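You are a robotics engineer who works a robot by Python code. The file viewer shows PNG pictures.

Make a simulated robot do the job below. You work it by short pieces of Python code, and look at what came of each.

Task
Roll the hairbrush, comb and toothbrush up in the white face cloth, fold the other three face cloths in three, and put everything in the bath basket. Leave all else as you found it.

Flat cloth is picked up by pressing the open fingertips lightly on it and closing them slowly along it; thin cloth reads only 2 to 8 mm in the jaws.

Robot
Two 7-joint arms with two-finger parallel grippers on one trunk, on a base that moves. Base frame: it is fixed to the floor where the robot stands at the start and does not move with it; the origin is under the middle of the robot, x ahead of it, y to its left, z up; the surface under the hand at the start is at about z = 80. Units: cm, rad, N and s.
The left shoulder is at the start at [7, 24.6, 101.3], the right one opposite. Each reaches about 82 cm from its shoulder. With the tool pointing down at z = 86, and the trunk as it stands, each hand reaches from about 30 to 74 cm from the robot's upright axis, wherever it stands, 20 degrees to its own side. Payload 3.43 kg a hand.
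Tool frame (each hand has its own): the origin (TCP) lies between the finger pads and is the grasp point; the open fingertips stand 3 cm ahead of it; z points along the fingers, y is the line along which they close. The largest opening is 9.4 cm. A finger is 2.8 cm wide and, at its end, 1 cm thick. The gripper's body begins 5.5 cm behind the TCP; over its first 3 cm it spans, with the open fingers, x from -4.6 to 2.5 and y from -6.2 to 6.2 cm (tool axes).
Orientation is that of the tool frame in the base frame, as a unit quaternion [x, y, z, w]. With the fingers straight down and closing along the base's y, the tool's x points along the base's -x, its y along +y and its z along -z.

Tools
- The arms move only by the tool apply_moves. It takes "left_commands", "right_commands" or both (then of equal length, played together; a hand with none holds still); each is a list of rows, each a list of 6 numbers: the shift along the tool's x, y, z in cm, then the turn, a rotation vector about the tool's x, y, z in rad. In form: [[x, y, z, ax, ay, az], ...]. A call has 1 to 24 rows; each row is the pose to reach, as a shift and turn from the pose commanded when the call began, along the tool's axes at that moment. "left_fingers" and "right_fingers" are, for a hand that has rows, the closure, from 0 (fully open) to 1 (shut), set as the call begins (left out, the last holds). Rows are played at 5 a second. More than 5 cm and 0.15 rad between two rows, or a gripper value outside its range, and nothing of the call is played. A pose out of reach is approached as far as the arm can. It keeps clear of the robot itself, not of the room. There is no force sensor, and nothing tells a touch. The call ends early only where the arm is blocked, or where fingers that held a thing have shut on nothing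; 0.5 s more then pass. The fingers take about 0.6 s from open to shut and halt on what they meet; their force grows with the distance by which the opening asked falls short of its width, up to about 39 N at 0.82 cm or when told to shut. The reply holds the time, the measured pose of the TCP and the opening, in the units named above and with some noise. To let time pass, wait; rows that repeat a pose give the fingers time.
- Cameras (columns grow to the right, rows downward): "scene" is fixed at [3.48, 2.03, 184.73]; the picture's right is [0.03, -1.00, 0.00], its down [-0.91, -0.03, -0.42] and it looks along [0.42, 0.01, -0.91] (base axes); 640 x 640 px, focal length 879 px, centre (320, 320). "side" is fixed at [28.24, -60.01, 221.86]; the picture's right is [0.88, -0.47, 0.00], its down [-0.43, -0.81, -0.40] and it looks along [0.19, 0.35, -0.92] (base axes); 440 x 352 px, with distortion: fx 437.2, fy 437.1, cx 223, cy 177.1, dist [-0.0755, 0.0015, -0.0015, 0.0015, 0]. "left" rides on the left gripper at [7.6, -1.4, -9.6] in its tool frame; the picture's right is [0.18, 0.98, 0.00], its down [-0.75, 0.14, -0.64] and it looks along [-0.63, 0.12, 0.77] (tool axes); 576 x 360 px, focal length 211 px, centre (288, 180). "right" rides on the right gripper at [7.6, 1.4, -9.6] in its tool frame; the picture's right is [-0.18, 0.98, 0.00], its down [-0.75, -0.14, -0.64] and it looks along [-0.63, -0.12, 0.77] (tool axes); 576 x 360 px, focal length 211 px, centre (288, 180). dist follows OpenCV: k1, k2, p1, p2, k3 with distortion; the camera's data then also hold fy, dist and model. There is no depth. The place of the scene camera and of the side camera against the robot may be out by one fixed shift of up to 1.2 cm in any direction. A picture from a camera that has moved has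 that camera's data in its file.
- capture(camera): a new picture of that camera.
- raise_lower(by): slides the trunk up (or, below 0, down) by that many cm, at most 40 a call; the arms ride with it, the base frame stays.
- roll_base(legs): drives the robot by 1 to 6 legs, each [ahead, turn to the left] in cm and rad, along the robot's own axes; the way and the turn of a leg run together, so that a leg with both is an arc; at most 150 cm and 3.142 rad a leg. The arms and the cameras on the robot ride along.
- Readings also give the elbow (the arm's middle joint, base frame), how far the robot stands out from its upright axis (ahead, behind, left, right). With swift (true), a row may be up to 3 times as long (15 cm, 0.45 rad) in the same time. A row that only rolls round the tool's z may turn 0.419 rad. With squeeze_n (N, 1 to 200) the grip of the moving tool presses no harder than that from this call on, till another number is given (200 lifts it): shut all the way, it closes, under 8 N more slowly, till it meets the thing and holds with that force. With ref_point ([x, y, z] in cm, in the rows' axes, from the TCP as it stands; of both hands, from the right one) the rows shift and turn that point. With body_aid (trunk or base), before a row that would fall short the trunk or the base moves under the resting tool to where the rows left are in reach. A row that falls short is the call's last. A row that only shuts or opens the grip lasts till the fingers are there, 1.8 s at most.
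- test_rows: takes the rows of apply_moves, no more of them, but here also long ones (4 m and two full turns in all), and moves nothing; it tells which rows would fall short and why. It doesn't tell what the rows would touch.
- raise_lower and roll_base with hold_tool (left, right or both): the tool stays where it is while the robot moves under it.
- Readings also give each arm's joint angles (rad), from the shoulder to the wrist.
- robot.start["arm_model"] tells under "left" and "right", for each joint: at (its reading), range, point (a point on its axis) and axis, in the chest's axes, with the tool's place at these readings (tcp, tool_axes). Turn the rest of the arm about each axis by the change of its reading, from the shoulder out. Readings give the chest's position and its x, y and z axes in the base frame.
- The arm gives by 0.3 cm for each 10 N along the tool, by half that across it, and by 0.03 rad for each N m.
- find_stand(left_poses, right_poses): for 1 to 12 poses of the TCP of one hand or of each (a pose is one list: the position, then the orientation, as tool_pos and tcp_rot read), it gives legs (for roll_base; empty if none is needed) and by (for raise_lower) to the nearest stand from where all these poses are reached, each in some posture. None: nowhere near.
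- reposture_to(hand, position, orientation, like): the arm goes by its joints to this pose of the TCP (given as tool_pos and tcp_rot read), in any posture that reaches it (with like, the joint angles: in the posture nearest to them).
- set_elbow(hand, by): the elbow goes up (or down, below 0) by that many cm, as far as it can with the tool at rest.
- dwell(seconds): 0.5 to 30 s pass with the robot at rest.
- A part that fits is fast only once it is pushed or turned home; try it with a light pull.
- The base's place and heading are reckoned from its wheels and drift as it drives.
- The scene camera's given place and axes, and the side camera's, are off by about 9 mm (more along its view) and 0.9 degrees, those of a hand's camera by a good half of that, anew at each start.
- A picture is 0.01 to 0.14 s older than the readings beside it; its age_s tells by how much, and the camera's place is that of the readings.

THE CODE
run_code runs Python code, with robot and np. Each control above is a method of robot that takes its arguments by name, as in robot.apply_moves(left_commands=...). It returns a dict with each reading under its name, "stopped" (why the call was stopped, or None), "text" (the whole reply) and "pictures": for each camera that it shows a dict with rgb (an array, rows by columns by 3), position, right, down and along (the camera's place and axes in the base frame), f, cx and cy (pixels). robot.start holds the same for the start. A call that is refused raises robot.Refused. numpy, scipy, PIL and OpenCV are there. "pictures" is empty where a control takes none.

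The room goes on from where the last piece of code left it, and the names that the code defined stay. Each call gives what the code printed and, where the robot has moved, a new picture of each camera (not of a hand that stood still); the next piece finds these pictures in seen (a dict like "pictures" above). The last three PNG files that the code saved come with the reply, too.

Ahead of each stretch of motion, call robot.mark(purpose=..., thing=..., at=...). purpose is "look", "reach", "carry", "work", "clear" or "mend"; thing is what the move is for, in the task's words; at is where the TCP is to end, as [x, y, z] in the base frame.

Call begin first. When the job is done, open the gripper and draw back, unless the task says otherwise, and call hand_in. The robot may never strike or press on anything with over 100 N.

Request:
begin()

```text
The code runs in /workdir/runs/start0.
time: 0.0
left_tool_pos: [55.72, 18.39, 101.92]
left_tcp_rot: [0.0, 1.0, 0.001, 0.0]
left_finger_gap: 9.4
left_joint angles: [2.658, 0.016, 0.199, 1.326, 0.368, -1.604, 0.672]
left_elbow: [23.0, 24.5, 125.6]
right_tool_pos: [38.95, -16.9, 95.33]
right_tcp_rot: [0.003, 1.0, 0.002, 0.0]
right_finger_gap: 9.4
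right_joint angles: [2.693, 0.754, 0.784, 2.142, 1.806, 1.573, -2.625]
right_elbow: [18.7, -42.9, 120.7]
trunk travel left (down, up): [-59.3, 24.7]
robot x, y, heading: [-0.19, -0.03, -0.006]
stands out: [62.0, 27.0, 31.0, 51.0]
chest position: [0.01, -0.01, 101.32]
chest axes: [[1.0, 0.0, -0.0001], [0.0, 1.0, 0.0], [0.0001, 0.0, 1.0]]
at 0 s; pictures: scene, right, left, side
```

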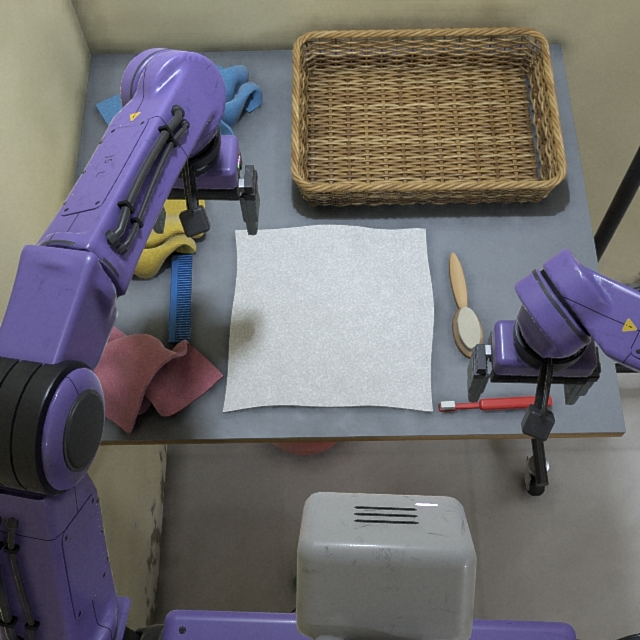

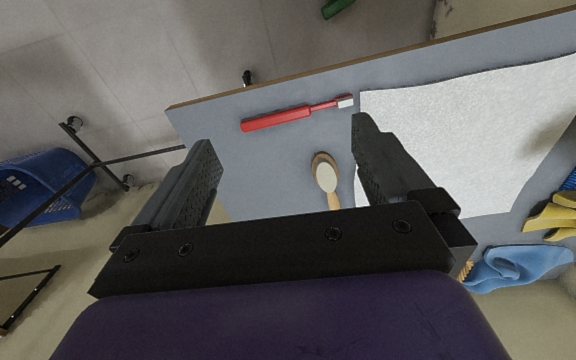

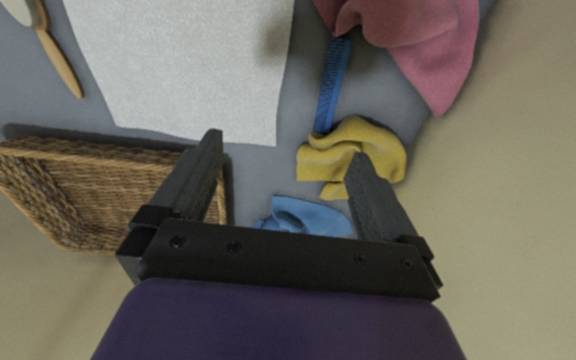

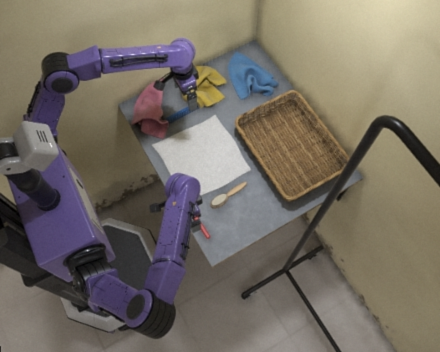

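```python
import numpy as np, cv2, json
from PIL import Image
s=robot.start
for k,v in s.items():
    if k=='pictures':
        for c,p in v.items():
            print(c,{kk:(vv if kk!='rgb' else vv.shape) for kk,vv in p.items()})
    else: print(k,v)
print([m for m in dir(robot) if not m.startswith('_')])
for c in ['scene','side','left']:
    im=Image.fromarray(s['pictures'][c]['rgb'].astype(np.uint8))
    f=2 if c!='side' else 3
    im.resize((im.width*f,im.height*f),Image.LANCZOS).save(f'{c}0.png')
```

```text
stopped None
text time: 0.0
left_tool_pos: [55.72, 18.39, 101.92]
left_tcp_rot: [0.0, 1.0, 0.001, 0.0]
left_finger_gap: 9.4
left_joint angles: [2.658, 0.016, 0.199, 1.326, 0.368, -1.604, 0.672]
left_elbow: [23.0, 24.5, 125.6]
right_tool_pos: [38.95, -16.9, 95.33]
right_tcp_rot: [0.003, 1.0, 0.002, 0.0]
right_finger_gap: 9.4
right_joint angles: [2.693, 0.754, 0.784, 2.142, 1.806, 1.573, -2.625]
right_elbow: [18.7, -42.9, 120.7]
trunk travel left (down, up): [-59.3, 24.7]
robot x, y, heading: [-0.19, -0.03, -0.006]
stands out: [62.0, 27.0, 31.0, 51.0]
chest position: [0.01, -0.01, 101.32]
chest axes: [[1.0, 0.0, -0.0001], [0.0, 1.0, 0.0], [0.0001, 0.0, 1.0]]
time 0.0
left_tool_pos [55.72, 18.39, 101.92]
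left_tcp_rot [0.0, 1.0, 0.001, 0.0]
left_finger_gap 9.4
left_joint angles [2.658, 0.016, 0.199, 1.326, 0.368, -1.604, 0.672]
left_elbow [23.0, 24.5, 125.6]
right_tool_pos [38.95, -16.9, 95.33]
right_tcp_rot [0.003, 1.0, 0.002, 0.0]
right_finger_gap 9.4
right_joint angles [2.693, 0.754, 0.784, 2.142, 1.806, 1.573, -2.625]
right_elbow [18.7, -42.9, 120.7]
trunk travel left (down, up) [-59.3, 24.7]
robot x, y, heading [-0.19, -0.03, -0.006]
stands out [62.0, 27.0, 31.0, 51.0]
chest position [0.01, -0.01, 101.32]
chest axes [[1.0, 0.0, -0.0001], [0.0, 1.0, 0.0], [0.0001, 0.0, 1.0]]
scene {'position': array([  3.48,   2.03, 184.73]), 'right': array([ 0.0321, -0.9995,  0.    ]), 'down': array([-0.9088, -0.0292, -0.4163]), 'along': array([ 0.4161,  0.0134, -0.9092]), 'f': 879.1, 'cx': 320.0, 'cy': 320.0, 'age_s': 0.03, 'rgb': (640, 640, 3)}
right {'position': array([ 31.45, -15.52, 104.91]), 'right': array([0.1888, 0.982 , 0.003 ]), 'down': array([ 0.7532, -0.1468,  0.6413]), 'along': array([ 0.6301, -0.1188, -0.7674]), 'f': 211.1, 'cx': 288.0, 'cy': 180.0, 'age_s': 0.04, 'rgb': (360, 576, 3)}
left {'position': array([ 48.15,  17.07, 111.63]), 'right': array([-0.1835,  0.9831,  0.0012]), 'down': array([0.754 , 0.1399, 0.6419]), 'along': array([ 0.6308,  0.1187, -0.7668]), 'f': 211.1, 'cx': 288.0, 'cy': 180.0, 'age_s': 0.044, 'rgb': (360, 576, 3)}
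side {'position': array([ 28.24, -60.01, 221.86]), 'right': array([ 0.8806, -0.4738,  0.    ]), 'down': array([-0.4347, -0.8079, -0.3979]), 'along': array([ 0.1885,  0.3504, -0.9174]), 'f': 437.2, 'cx': 223.0, 'cy': 177.1, 'fy': 437.1, 'dist': array([-0.0755,  0.0015, -0.0015,  0.0015,  0.    ]), 'model': 'radial', 'age_s': 0.018, 'rgb': (352, 440, 3)}
arm_model {'left': {'at': [2.65831, 0.01536, 0.19914, 1.32732, 0.36792, -1.60396, 0.67178], 'range': [[-1.15192, 2.96706], [-0.40143, 2.56563], [-2.56563, 2.56563], [0.03491, 2.51327], [-2.86234, 2.86234], [-2.86234, 2.86234], [-3.00197, 3.00197]], 'point': [[6.99, 17.71, 0.01], [6.99, 24.63, 0.01], [11.02, 24.77, 7.7], [23.01, 24.49, 24.3], [33.96, 22.66, 24.76], [55.7, 18.38, 19.62], [55.7, 18.38, 14.12]], 'axis': [[0.0, -1.0, 0.0], [-0.8856, 0.0, 0.4645], [-0.4645, -0.0153, -0.8855], [0.1683, 0.9801, -0.1052], [-0.9558, 0.1883, 0.2258], [-0.5389, -0.6782, 0.4996], [0.0003, -0.0011, 1.0]], 'slides': [False, False, False, False, False, False, False], 'tcp': [55.69, 18.4, 0.62], 'tool_axes': [[-1.0, 0.0002, 0.0003], [0.0002, 1.0, 0.0011], [-0.0003, 0.0011, -1.0]]}, 'right': {'at': [2.69357, 0.75433, 0.78435, 2.14169, 1.80572, 1.57341, -2.62567], 'range': [[-1.15192, 2.96706], [-0.40143, 2.56563], [-2.56563, 2.56563], [0.03491, 2.51327], [-2.86234, 2.86234], [-2.86234, 2.86234], [-3.00197, 3.00197]], 'point': [[6.99, -17.7, 0.01], [6.99, -24.62, 0.01], [9.73, -30.57, 5.72], [18.64, -42.92, 19.41], [26.59, -35.21, 18.63], [38.93, -16.94, 13.03], [38.93, -16.93, 7.53]], 'axis': [[0.0, -1.0, 0.0], [0.9014, 0.0, -0.433], [0.3155, -0.6847, 0.6569], [-0.4268, 0.5159, 0.7428], [0.5425, 0.8032, -0.2461], [-0.424, 0.7566, -0.4978], [-0.0004, 0.0029, -1.0]], 'slides': [False, False, False, False, False, False, False], 'tcp': [38.92,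 -16.89, -5.97], 'tool_axes': [[-1.0, 0.0045, 0.0004], [0.0045, 1.0, 0.0029], [-0.0004, 0.0029, -1.0]]}}
['Refused', 'start']
at 0 s; pictures: scene0.png, side0.png, left0.png
```

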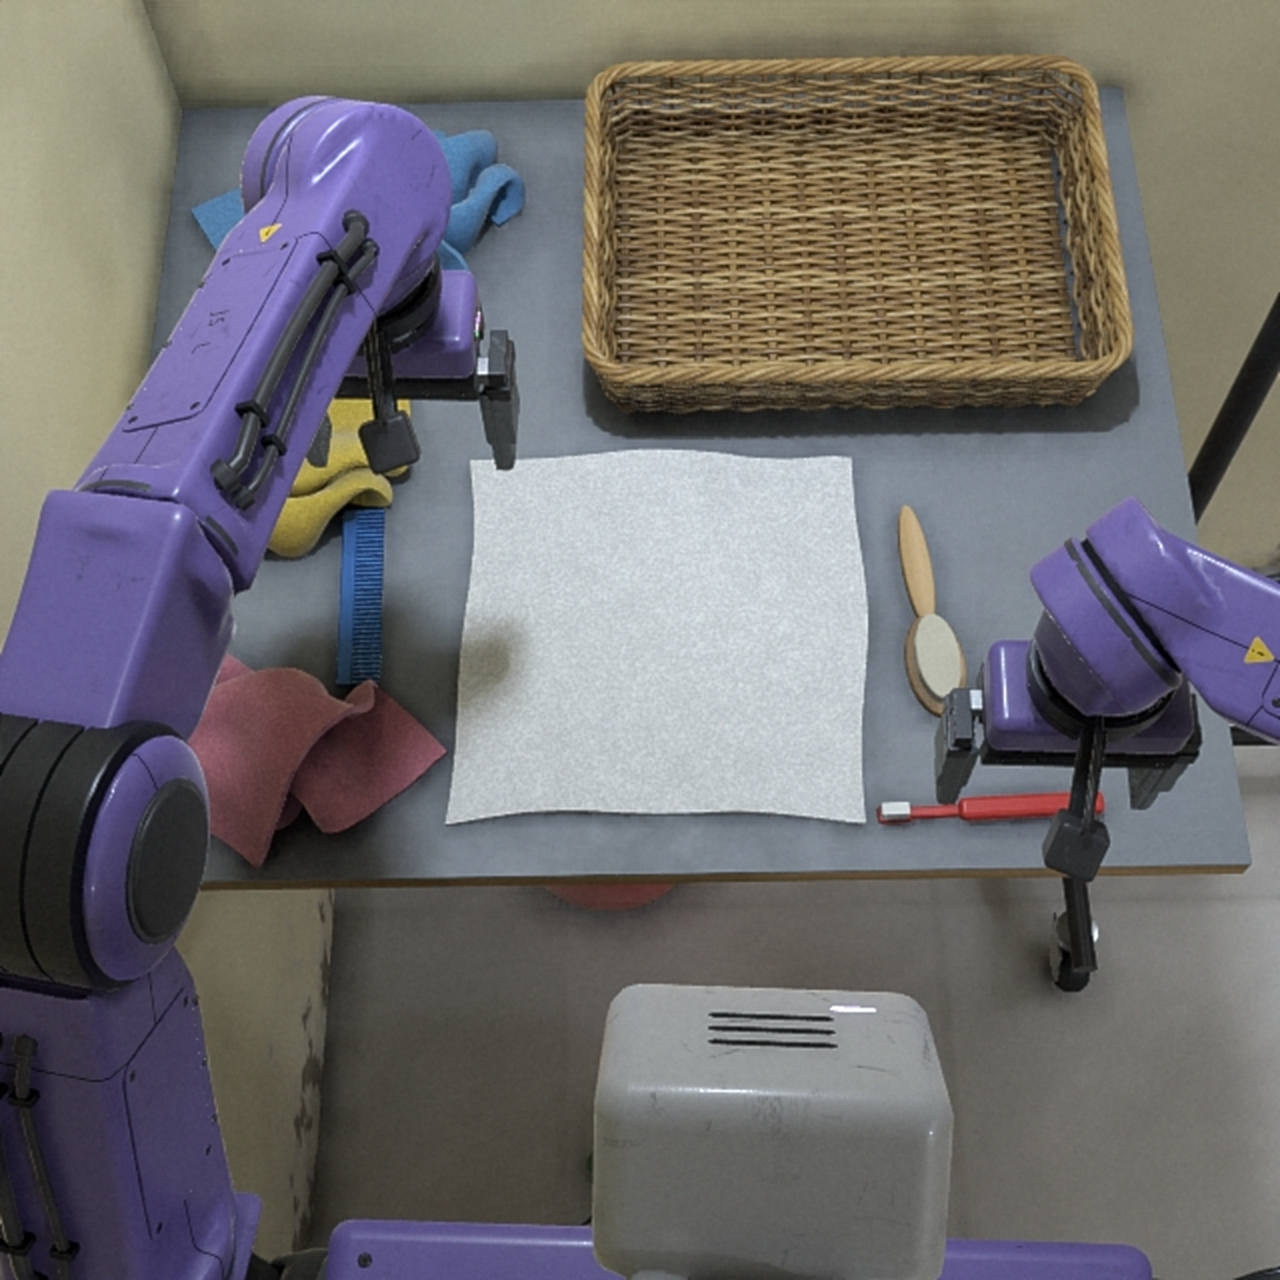

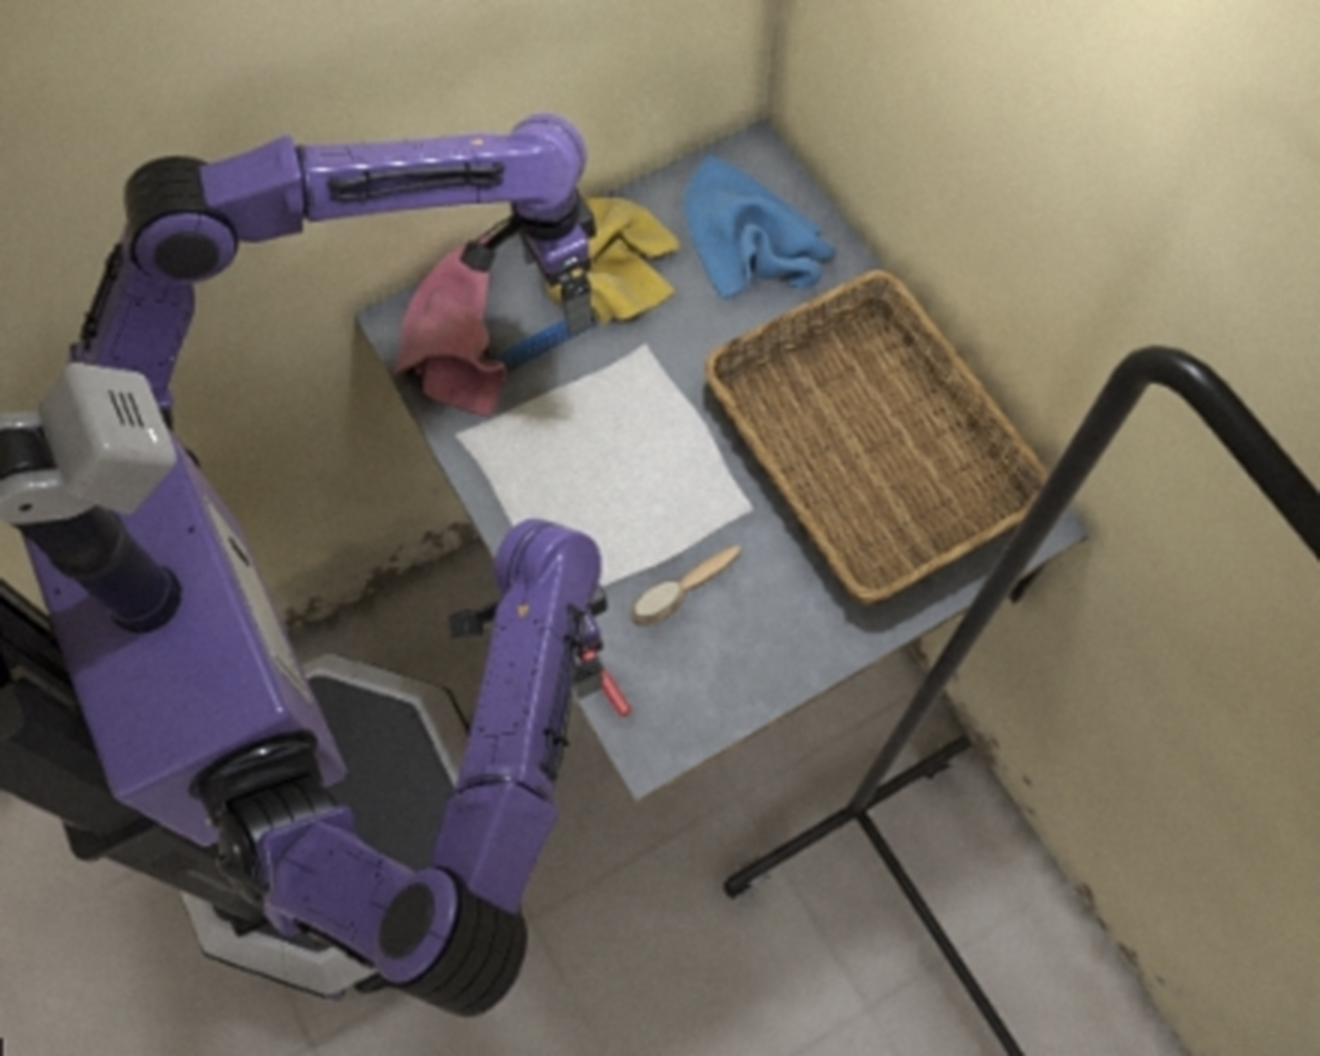

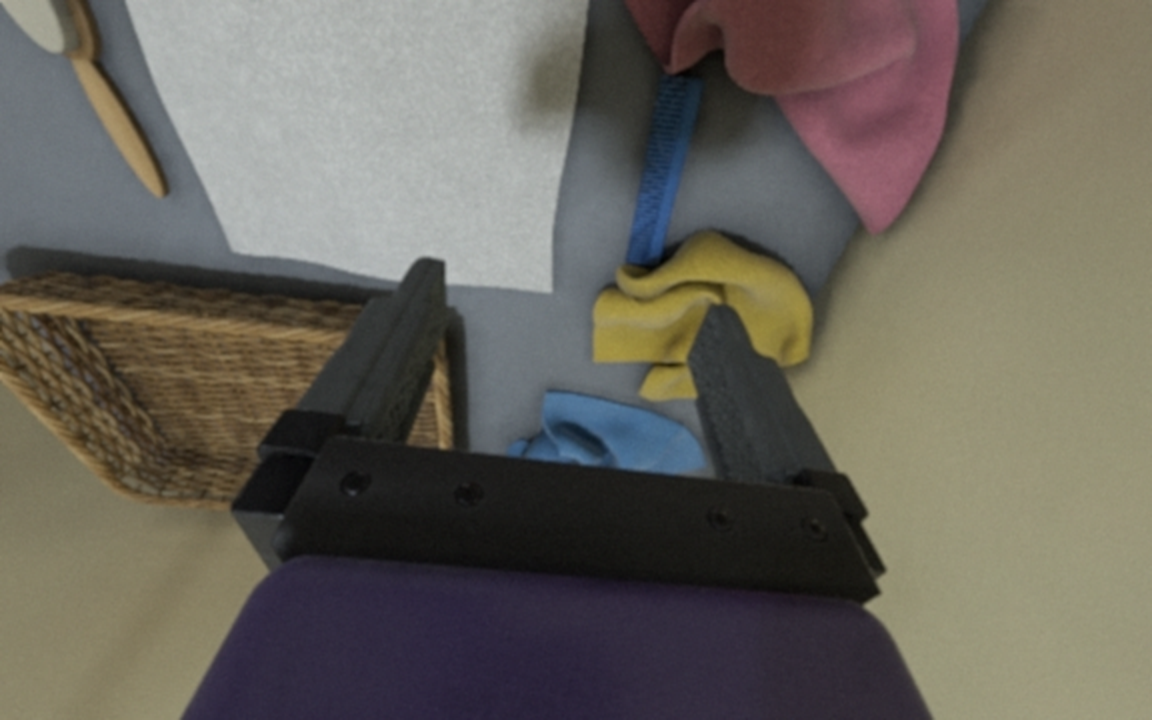

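```python
from scipy.spatial.transform import Rotation as Rot, Slerp
from scipy.optimize import least_squares
np.set_printoptions(precision=2,suppress=True,linewidth=160)
P0=robot.start['pictures']
def ray(p,uv):
    u,v=uv
    if 'dist' in p and p['dist'] is not None:
        K=np.array([[p['f'],0,p['cx']],[0,p.get('fy',p['f']),p['cy']],[0,0,1.]])
        x,y=cv2.undistortPoints(np.array([[[u,v]]],float),K,np.array(p['dist'],float))[0,0]
    else:
        x,y=(u-p['cx'])/p['f'],(v-p['cy'])/p['f']
    d=np.array(p['along'])+x*np.array(p['right'])+y*np.array(p['down'])
    return np.array(p['position'],float),d/np.linalg.norm(d)
def onz(p,uv,z=80.):
    o,d=ray(p,uv); return o+d*(z-o[2])/d[2]
def proj(p,X):
    X=np.atleast_2d(np.array(X,float))-np.array(p['position'])
    c=np.stack([X@np.array(p['right']),X@np.array(p['down']),X@np.array(p['along'])],1)
    x,y=c[:,0]/c[:,2],c[:,1]/c[:,2]
    if 'dist' in p and p['dist'] is not None:
        k1,k2,p1,p2,k3=p['dist']; r2=x*x+y*y; f=1+k1*r2+k2*r2**2+k3*r2**3
        x,y=x*f+2*p1*x*y+p2*(r2+2*x*x), y*f+p1*(r2+2*y*y)+2*p2*x*y
    return np.stack([p['cx']+p['f']*x,p['cy']+p.get('fy',p['f'])*y],1)
def tri(obs):
    A=np.zeros((3,3));b=np.zeros(3);R=[]
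    for p,uv in obs:
        o,d=ray(p,uv);M=np.eye(3)-np.outer(d,d);A+=M;b+=M@o;R.append((o,M))
    X=np.linalg.solve(A,b)
    return X,np.array([np.linalg.norm(M@(X-o)) for o,M in R])
def crop(p,box,f=4,name='c.png',grid=None):
    im=Image.fromarray(np.asarray(p['rgb']).astype(np.uint8)).crop(box)
    im=im.resize((int(im.width*f),int(im.height*f)),Image.LANCZOS)
    if grid:
        from PIL import ImageDraw
        d=ImageDraw.Draw(im)
        for u in range((box[0]//grid+1)*grid,box[2],grid):
            d.line([((u-box[0])*f,0),((u-box[0])*f,8)],fill=(255,0,0)); d.text(((u-box[0])*f+2,8),str(u),fill=(255,0,0))
        for v in range((box[1]//grid+1)*grid,box[3],grid):
            d.line([(0,(v-box[1])*f),(8,(v-box[1])*f)],fill=(255,0,0)); d.text((10,(v-box[1])*f-4),str(v),fill=(255,0,0))
    im.save(name)
sc,sd,lf,rt=P0['scene'],P0['side'],P0['left'],P0['right']
print('white FL',tri([(sc,(235.5,230)),(sd,(215,115)),(lf,(276,145.5))]))
print('white FR',tri([(sc,(425.5,229)),(sd,(250.5,170)),(lf,(116,125.5))]))
print('white NL',tri([(sc,(223,412)),(sd,(152.5,145))]))
print('white NR',tri([(sc,(432.5,411.5)),(rt,(360,91))]))
print('table NR',tri([(sc,(625,432)),(sd,(212.5,266)),(rt,(166,109))]))
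print('table FR',tri([(sc,(561,44)),(sd,(362,179))]))
print('table FL',tri([(sc,(91,54)),(sd,(257,40))]))
print('brush tip',tri([(sc,(452.5,252.5)),(sd,(247,183)),(lf,(82,98))]))
print('toothbrush end',tri([(sc,(552,401)),(sd,(209,238)),(rt,(241,126))]))
for n,uv in dict(FL=(235.5,230),FR=(425.5,229),NL=(223,412),NR=(432.5,411.5),tNR=(625,432),tFR=(561,44),tFL=(91,54),tN=(100,442)).items(): print(n,onz(sc,uv))
crop(rt,(0,0,576,360),2,'r.png')
crop(sc,(80,180,260,450),5,'a.png',20)
crop(sc,(420,230,600,440),5,'b.png',20)
```

```text
white FL (array([66.29, 17.42, 79.79]), array([2.12, 0.86, 1.29]))
white FR (array([67.51, -8.82, 79.01]), array([2.15, 1.07, 1.35]))
white NL (array([39.3 , 15.89, 81.47]), array([1.52, 1.52]))
white NR (array([ 38.01, -10.29,  85.32]), array([0.52, 0.52]))
table NR (array([ 38.39, -32.94,  79.76]), array([2.01, 1.35, 0.97]))
table FR (array([ 98.71, -30.88,  81.62]), array([1.03, 1.03]))
table FL (array([98.84, 42.04, 77.38]), array([1.63, 1.63]))
brush tip (array([ 63.94, -12.6 ,  78.73]), array([2.02, 1.14, 1.17]))
toothbrush end (array([ 41.62, -24.12,  81.28]), array([1.75, 1.15, 0.95]))
FL [64.64 15.62 80.  ]
FR [ 65.64 -10.49  80.  ]
NL [38.37 15.29 80.  ]
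NR [ 39.28 -10.89  80.  ]
tNR [ 37.38 -34.66  80.  ]
tFR [ 99.03 -31.8   80.  ]
tFL [94.77 39.82 80.  ]
tN [34.02 30.13 80.  ]
at 0 s; pictures: r.png, a.png, b.png
```

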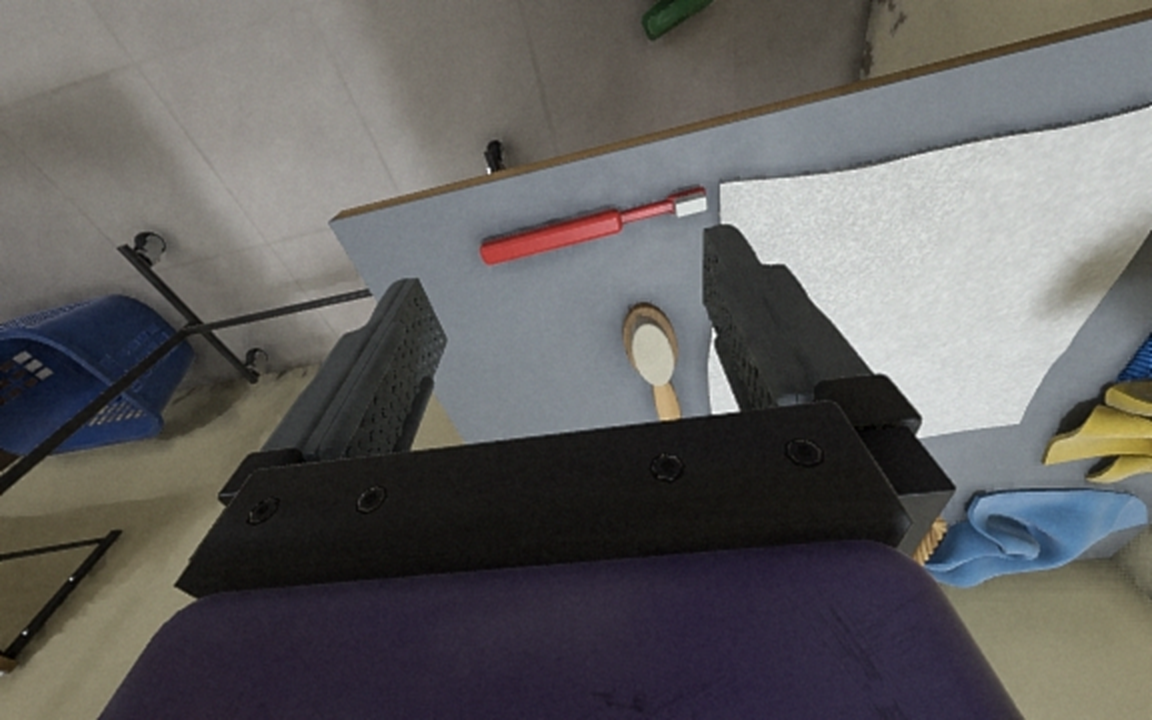

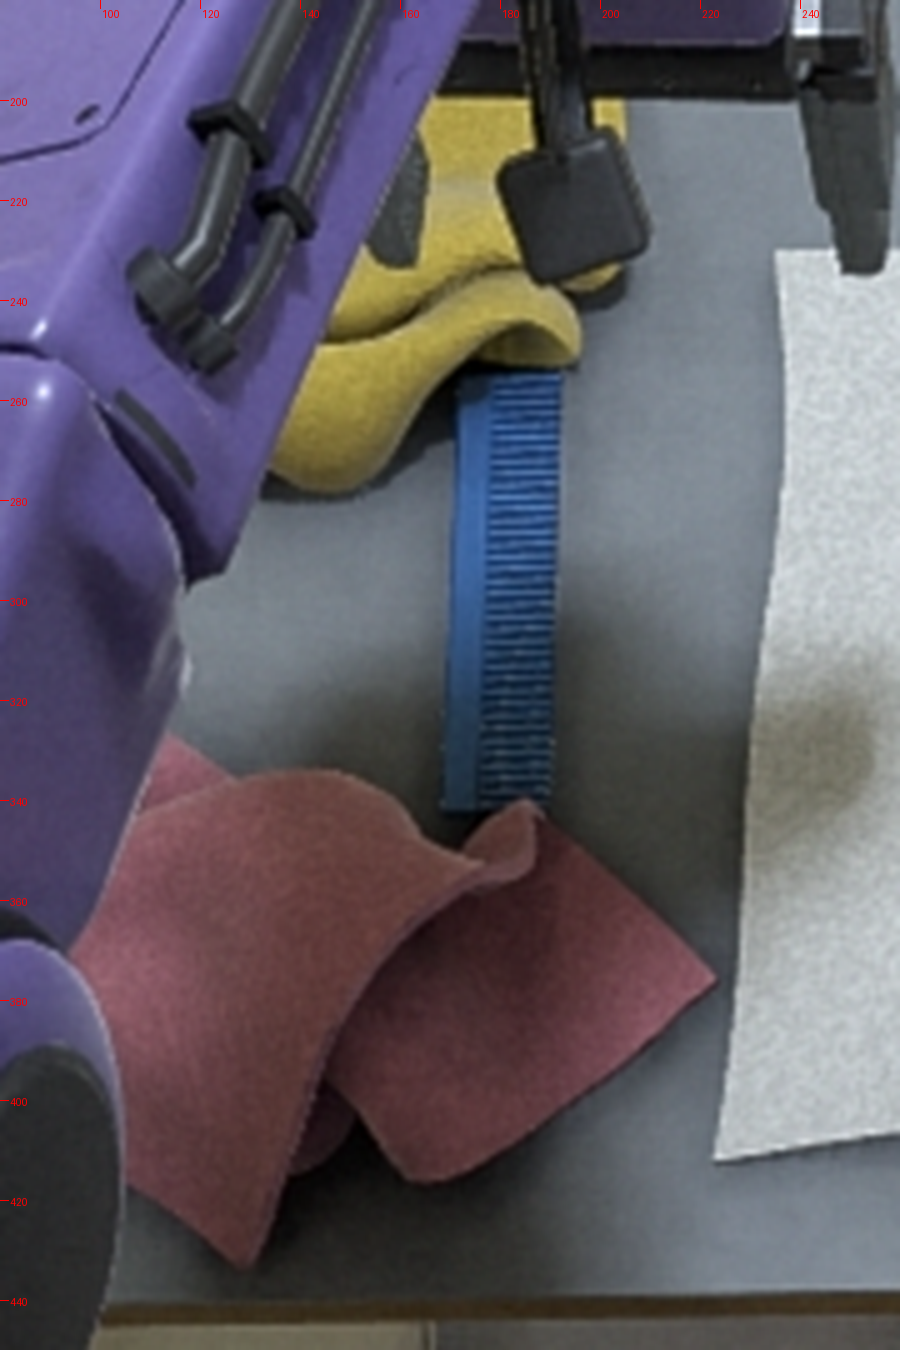

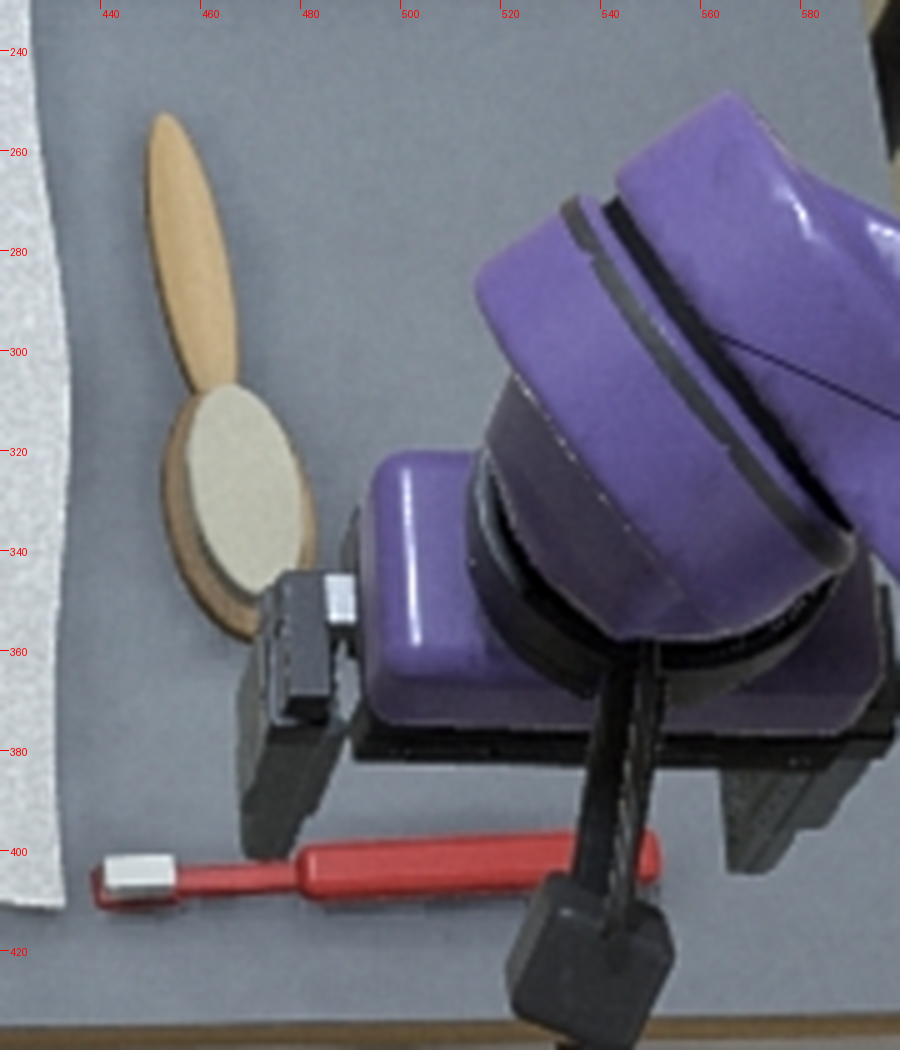

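```python
from PIL import ImageDraw
import time
def cap(cam,n=1):
    ps=[robot.capture(camera=cam)['pictures'][cam] for i in range(n)]
    p=dict(ps[0]); p['rgb']=np.mean([q['rgb'].astype(float) for q in ps],0)
    for k in ['position','right','down','along']: p[k]=np.mean([q[k] for q in ps],0)
    return p
r=robot.capture(camera='scene'); print(r.keys()); print(r['text'])
A0={c:cap(c,3) for c in ['scene','side','left','right']}
def patches(items,name='p.png',h=10,f=10,cols=6):
    n=len(items);rows=(n+cols-1)//cols;S=2*h*f
    M=Image.new('RGB',(cols*(S+4),rows*(S+4)))
    for i,(lab,p,uv) in enumerate(items):
        A=np.array([[1/f,0,uv[0]-h-0.5+0.5/f],[0,1/f,uv[1]-h-0.5+0.5/f]])
        im=cv2.warpAffine(np.asarray(p['rgb']).astype(np.float32),A,(S,S),flags=cv2.INTER_CUBIC|cv2.WARP_INVERSE_MAP)
        lo,hi=im.min(),im.max(); im=(im-lo)/(hi-lo+1)*255
        im=Image.fromarray(np.clip(im,0,255).astype(np.uint8));d=ImageDraw.Draw(im)
        c=S//2
        for a,b in [((c-14,c),(c-4,c)),((c+4,c),(c+14,c)),((c,c-14),(c,c-4)),((c,c+4),(c,c+14))]: d.line([a,b],fill=(255,0,0))
        d.text((2,2),f'{lab} {uv[0]:.1f},{uv[1]:.1f}',fill=(255,255,0))
        M.paste(im,((i%cols)*(S+4),(i//cols)*(S+4)))
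    M.save(name)
obs0={
'wFL':dict(scene=(235.2,230),side=(215,115),left=(276,145.5)),
'wFR':dict(scene=(425.5,229),side=(250.5,170),left=(116,125.5)),
'wNL':dict(scene=(223,412),side=(152.5,145)),
'wNR':dict(scene=(433,411.5),right=(360,91)),
'tNR':dict(scene=(625,432),side=(212.5,266),right=(165,110)),
'tFR':dict(scene=(561,44),side=(362,179)),
'tFL':dict(scene=(91,54),side=(257,40)),
'btip':dict(scene=(452.5,252.5),side=(247,183),left=(82,98)),
'tbend':dict(scene=(552,401),side=(209,238),right=(241,126)),
'pinkc':dict(scene=(223.5,376),side=(164,138.5)),
'tbhead':dict(scene=(448,404.5),right=(345.5,103.5)),
'bristle':dict(scene=(469,328),side=(219,200),right=(326.5,177)),
}
patches([(k+' '+c,A0[c],uv) for k,o in obs0.items() for c,uv in o.items()])
```

```text
dict_keys(['stopped', 'text', 'taken', 'pictures'])
taken
at 0 s; pictures: p.png
```

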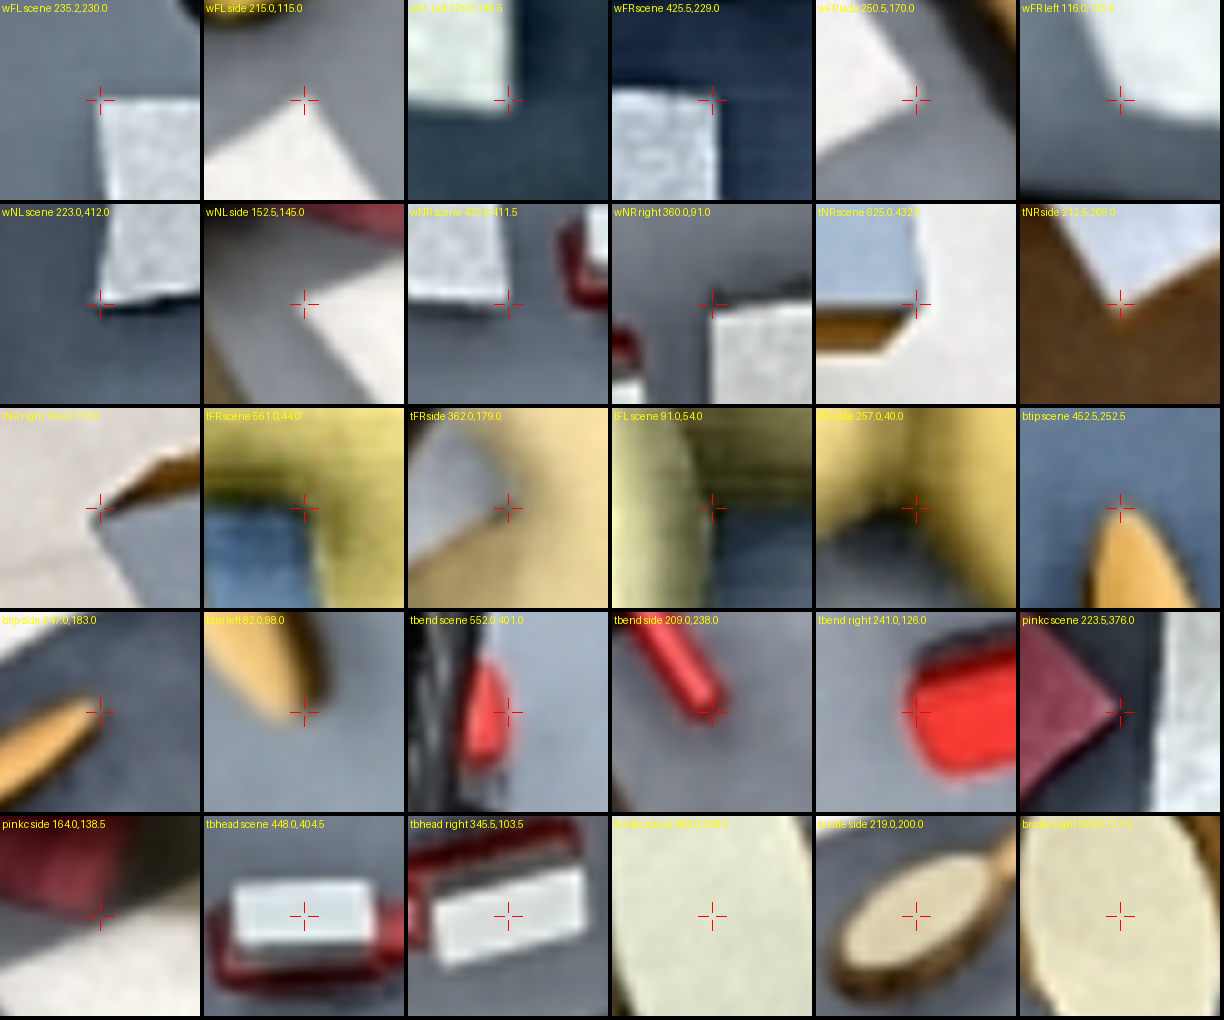

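```python
def pose(r,h): return np.array(r[h+'_tool_pos'],float),Rot.from_quat(r[h+'_tcp_rot'])
cur=dict(robot.start)
def tips(r,h):
    p,R=pose(r,h);g=r[h+'_finger_gap']/2+0.5
    return [p+R.apply([0,-g,3]),p+R.apply([0,g,3])]
it=[]
for h in ['left','right']:
    for i,X in enumerate(tips(cur,h)):
        for c in ['scene','side',h]:
            it.append((f'{h}{i} {c}',A0[c],proj(A0[c],X)[0]))
patches(it,h=25,f=6,cols=4)
```

```text
at 0 s; pictures: p.png
```

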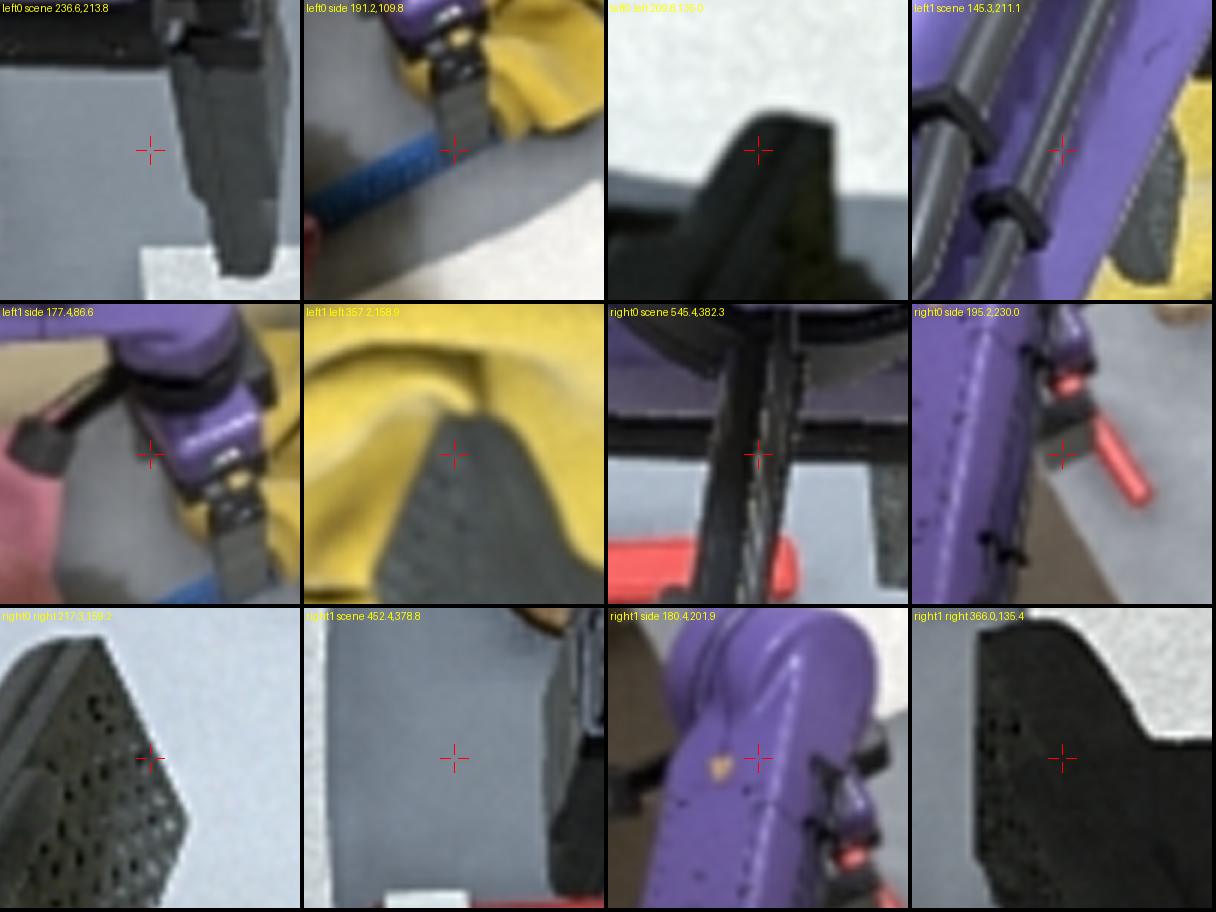

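```python
obs0={
'wFL':dict(scene=(234.9,229.8),side=(215.2,114.2),left=(276.3,146.8)),
'wFR':dict(scene=(426.1,228.5),side=(251,170),left=(115.7,126.3)),
'wNL':dict(scene=(222.7,412),side=(152.2,145)),
'wNR':dict(scene=(433.2,411.7),right=(360,91.8)),
'tNR':dict(scene=(626,432.3),side=(212.5,267),right=(164.2,111.4)),
'tFR':dict(scene=(561,43.8),side=(363,179)),
'btip':dict(scene=(452.5,252.5),side=(247,182),left=(80.5,99)),
'tbend':dict(scene=(552,401),side=(209,238.3),right=(240.3,126.3)),
'pinkc':dict(scene=(223.5,376),side=(164,138.7)),
'tbhead':dict(scene=(448,404.2),right=(345.6,103.7)),
'bristle':dict(scene=(469,328),side=(219,199.6),right=(326.3,177)),
}
zpri={'wFL':.2,'wFR':.2,'wNL':.2,'wNR':.2,'tNR':0,'tFR':0}
def T(h,v): p,R=pose(robot.start,h); return p+R.apply(v)
known=[('left',T('left',[1.4,-4.7,3]),(221.5,130.5)),('left',T('left',[1.4,4.7,3]),(355.8,153)),
('right',T('right',[1.4,-4.7,3]),(209,139)),('right',T('right',[1.4,4.7,3]),(352.3,114.5)),
('right',T('right',[-1.4,-4.7,3]),(223.6,169.5)),('right',T('right',[-1.4,4.7,3]),(352.3,152)),
('scene',T('left',[1.4,-4.7,3]),(248.3,234.3)),('scene',T('left',[1.4,4.7,3]),(163,232.5)),
('scene',T('right',[1.4,4.7,3]),(477.5,401.5)),('scene',T('right',[1.4,-4.7,3]),(565.5,404)),
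('side',T('left',[0,-5.7,3]),(193.3,109.3))]
def corr(p,d):
    # d: shift (3) and turn (3) in the camera's own axes
    M=np.stack([p['right'],p['down'],p['along']],1)
    M2=M@Rot.from_rotvec(d[3:]).as_matrix()
    q=dict(p);q['position']=np.array(p['position'])+M@d[:3];q['right'],q['down'],q['along']=M2.T
    return q
cams=['scene','side','left','right'];names=list(obs0)
def res(x):
    C={c:corr(A0[c],x[6*i:6*i+6]) for i,c in enumerate(cams)};zt=x[24];X=x[25:].reshape(-1,3);r=[]
    for i,c in enumerate(cams):
        sp,sr=((1.0,0.012) if i<2 else (0.45,0.007))
        r+=list(x[6*i:6*i+3]/sp)+list(x[6*i+3:6*i+6]/sr)
    r.append((zt-80)/0.7)
    for n,Xi in zip(names,X):
        for c,uv in obs0[n].items(): r+=list((proj(C[c],Xi)[0]-uv)/0.6)
        if n in zpri: r.append((Xi[2]-zt-zpri[n])/0.08)
    for c,Xk,uv in known: r+=list((proj(C[c],Xk)[0]-uv)/(1.2 if c in('scene','side') else 2.))
    return np.array(r)
x0=np.r_[np.zeros(24),80,np.concatenate([onz(A0['scene'],obs0[n]['scene']) for n in names])]
S=least_squares(res,x0);x=S.x
cov=np.linalg.inv(S.jac.T@S.jac)
print(S.cost,len(S.fun),'zt',x[24],np.sqrt(cov[24,24]))
CAL={c:x[6*i:6*i+6] for i,c in enumerate(cams)}
for c in cams: print(c,CAL[c][:3],np.degrees(CAL[c][3:]))
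for n,Xi in zip(names,x[25:].reshape(-1,3)): print(n,Xi)
print(S.fun[25:])
```

```text
15.917046904466348 109 zt 79.4734164525615 0.23120203840455877
scene [-0.48 -0.05  1.31] [ 0.67 -0.91  0.36]
side [-0.28 -0.14  0.64] [-0.17 -0.04 -0.41]
left [-0.   -0.65 -0.61] [ 0.24 -0.41  0.08]
right [0.44 0.14 0.08] [ 0.06 -0.02 -0.5 ]
wFL [66.42 18.13 79.68]
wFR [67.25 -8.14 79.68]
wNL [40.03 17.63 79.67]
wNR [40.81 -8.5  79.7 ]
tNR [ 38.9  -32.15  79.44]
tFR [100.7  -29.39  79.46]
btip [ 63.37 -11.6   80.  ]
tbend [ 42.44 -23.34  79.87]
pinkc [44.96 17.97 79.4 ]
tbhead [ 41.48 -10.3   80.75]
bristle [ 51.63 -13.22  81.18]
[-0.59  0.17  0.42  0.7  -0.44  0.16  0.08 -0.31 -0.    1.05 -0.02 -0.06 -0.45  0.13  0.13 -0.06 -0.34 -0.3  -0.07 -0.82 -0.47 -0.84 -0.44  0.33  0.08 -0.88
 -1.11 -0.36 -0.35 -0.36 -0.39  0.43  0.05 -0.32 -1.02 -0.17 -0.15 -0.   -0.2   0.5  -0.05  0.18  0.4   1.    0.09  0.05  0.64  0.85 -0.05 -0.09 -0.13  0.27
  0.09 -0.62 -0.03 -0.55  0.11  0.34  0.56  0.1   0.31  0.18  0.11 -0.04  0.64 -0.27  0.29 -0.33  0.25  0.14  0.62  0.79 -0.09  0.39 -0.27  0.14  1.14  0.18
  0.8   0.25 -0.53  0.5   0.01  0.19]
at 0 s; pictures: none, as the robot has not moved
```

```python
ZT=79.5
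def cc(c,p): return corr(p,CAL[c])
def get(c,n=2): return cc(c,cap(c,n))
def topview(p,z=None,xr=(32,104),yr=(-36,46),s=14,name=None,step=5,marks=None,gain=1):
    z=ZT+0.2 if z is None else z
    H=int((xr[1]-xr[0])*s);W=int((yr[1]-yr[0])*s)
    xs=xr[1]-(np.arange(H)+.5)/s;ys=yr[1]-(np.arange(W)+.5)/s
    G=np.stack([np.repeat(xs,W),np.tile(ys,H),np.full(H*W,z)],1)
    uv=proj(p,G).reshape(H,W,2).astype(np.float32)-0.5
    behind=((G-p['position'])@p['along']).reshape(H,W)<1
    uv[behind]=-100
    im=cv2.remap(np.asarray(p['rgb']).astype(np.float32),uv[...,0],uv[...,1],cv2.INTER_CUBIC)*gain
    im=Image.fromarray(np.clip(im,0,255).astype(np.uint8));d=ImageDraw.Draw(im)
    for X in range(int(np.ceil(xr[0]/step)*step),int(xr[1])+1,step):
        d.text((2,(xr[1]-X)*s-5),str(X),fill=(255,255,0))
        for Y in range(int(np.ceil(yr[0]/step)*step),int(yr[1])+1,step):
            u,v=(yr[1]-Y)*s,(xr[1]-X)*s
            d.line([(u-2,v),(u+2,v)],fill=(255,0,0));d.line([(u,v-2),(u,v+2)],fill=(255,0,0))
    for Y in range(int(np.ceil(yr[0]/step)*step),int(yr[1])+1,step): d.text(((yr[1]-Y)*s-6,2),str(Y),fill=(255,255,0))
    for m in (marks or []):
        u,v=(yr[1]-m[1])*s,(xr[1]-m[0])*s; d.ellipse([u-4,v-4,u+4,v+4],outline=(0,255,0))
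    if name: im.save(name)
    return im
B0={c:cc(c,A0[c]) for c in cams}
topview(B0['scene'],name='t1.png');topview(B0['side'],name='t2.png');topview(B0['left'],name='t3.png',gain=1.3)
print('basket rim NL',tri([(B0['scene'],(299,183)),(B0['side'],(238,122))]))
print('basket rim NR',tri([(B0['scene'],(557,181)),(B0['side'],(288,198))]))
print('basket rim FL',tri([(B0['scene'],(299,38)),(B0['side'],(293,92))]))
```

```text
basket rim NL (array([71.08,  9.2 , 84.24]), array([0.15, 0.15]))
basket rim NR (array([ 71.18, -24.89,  85.9 ]), array([0.02, 0.02]))
basket rim FL (array([94.67, 10.09, 86.15]), array([0.24, 0.24]))
at 0 s; pictures: t1.png, t2.png, t3.png
```

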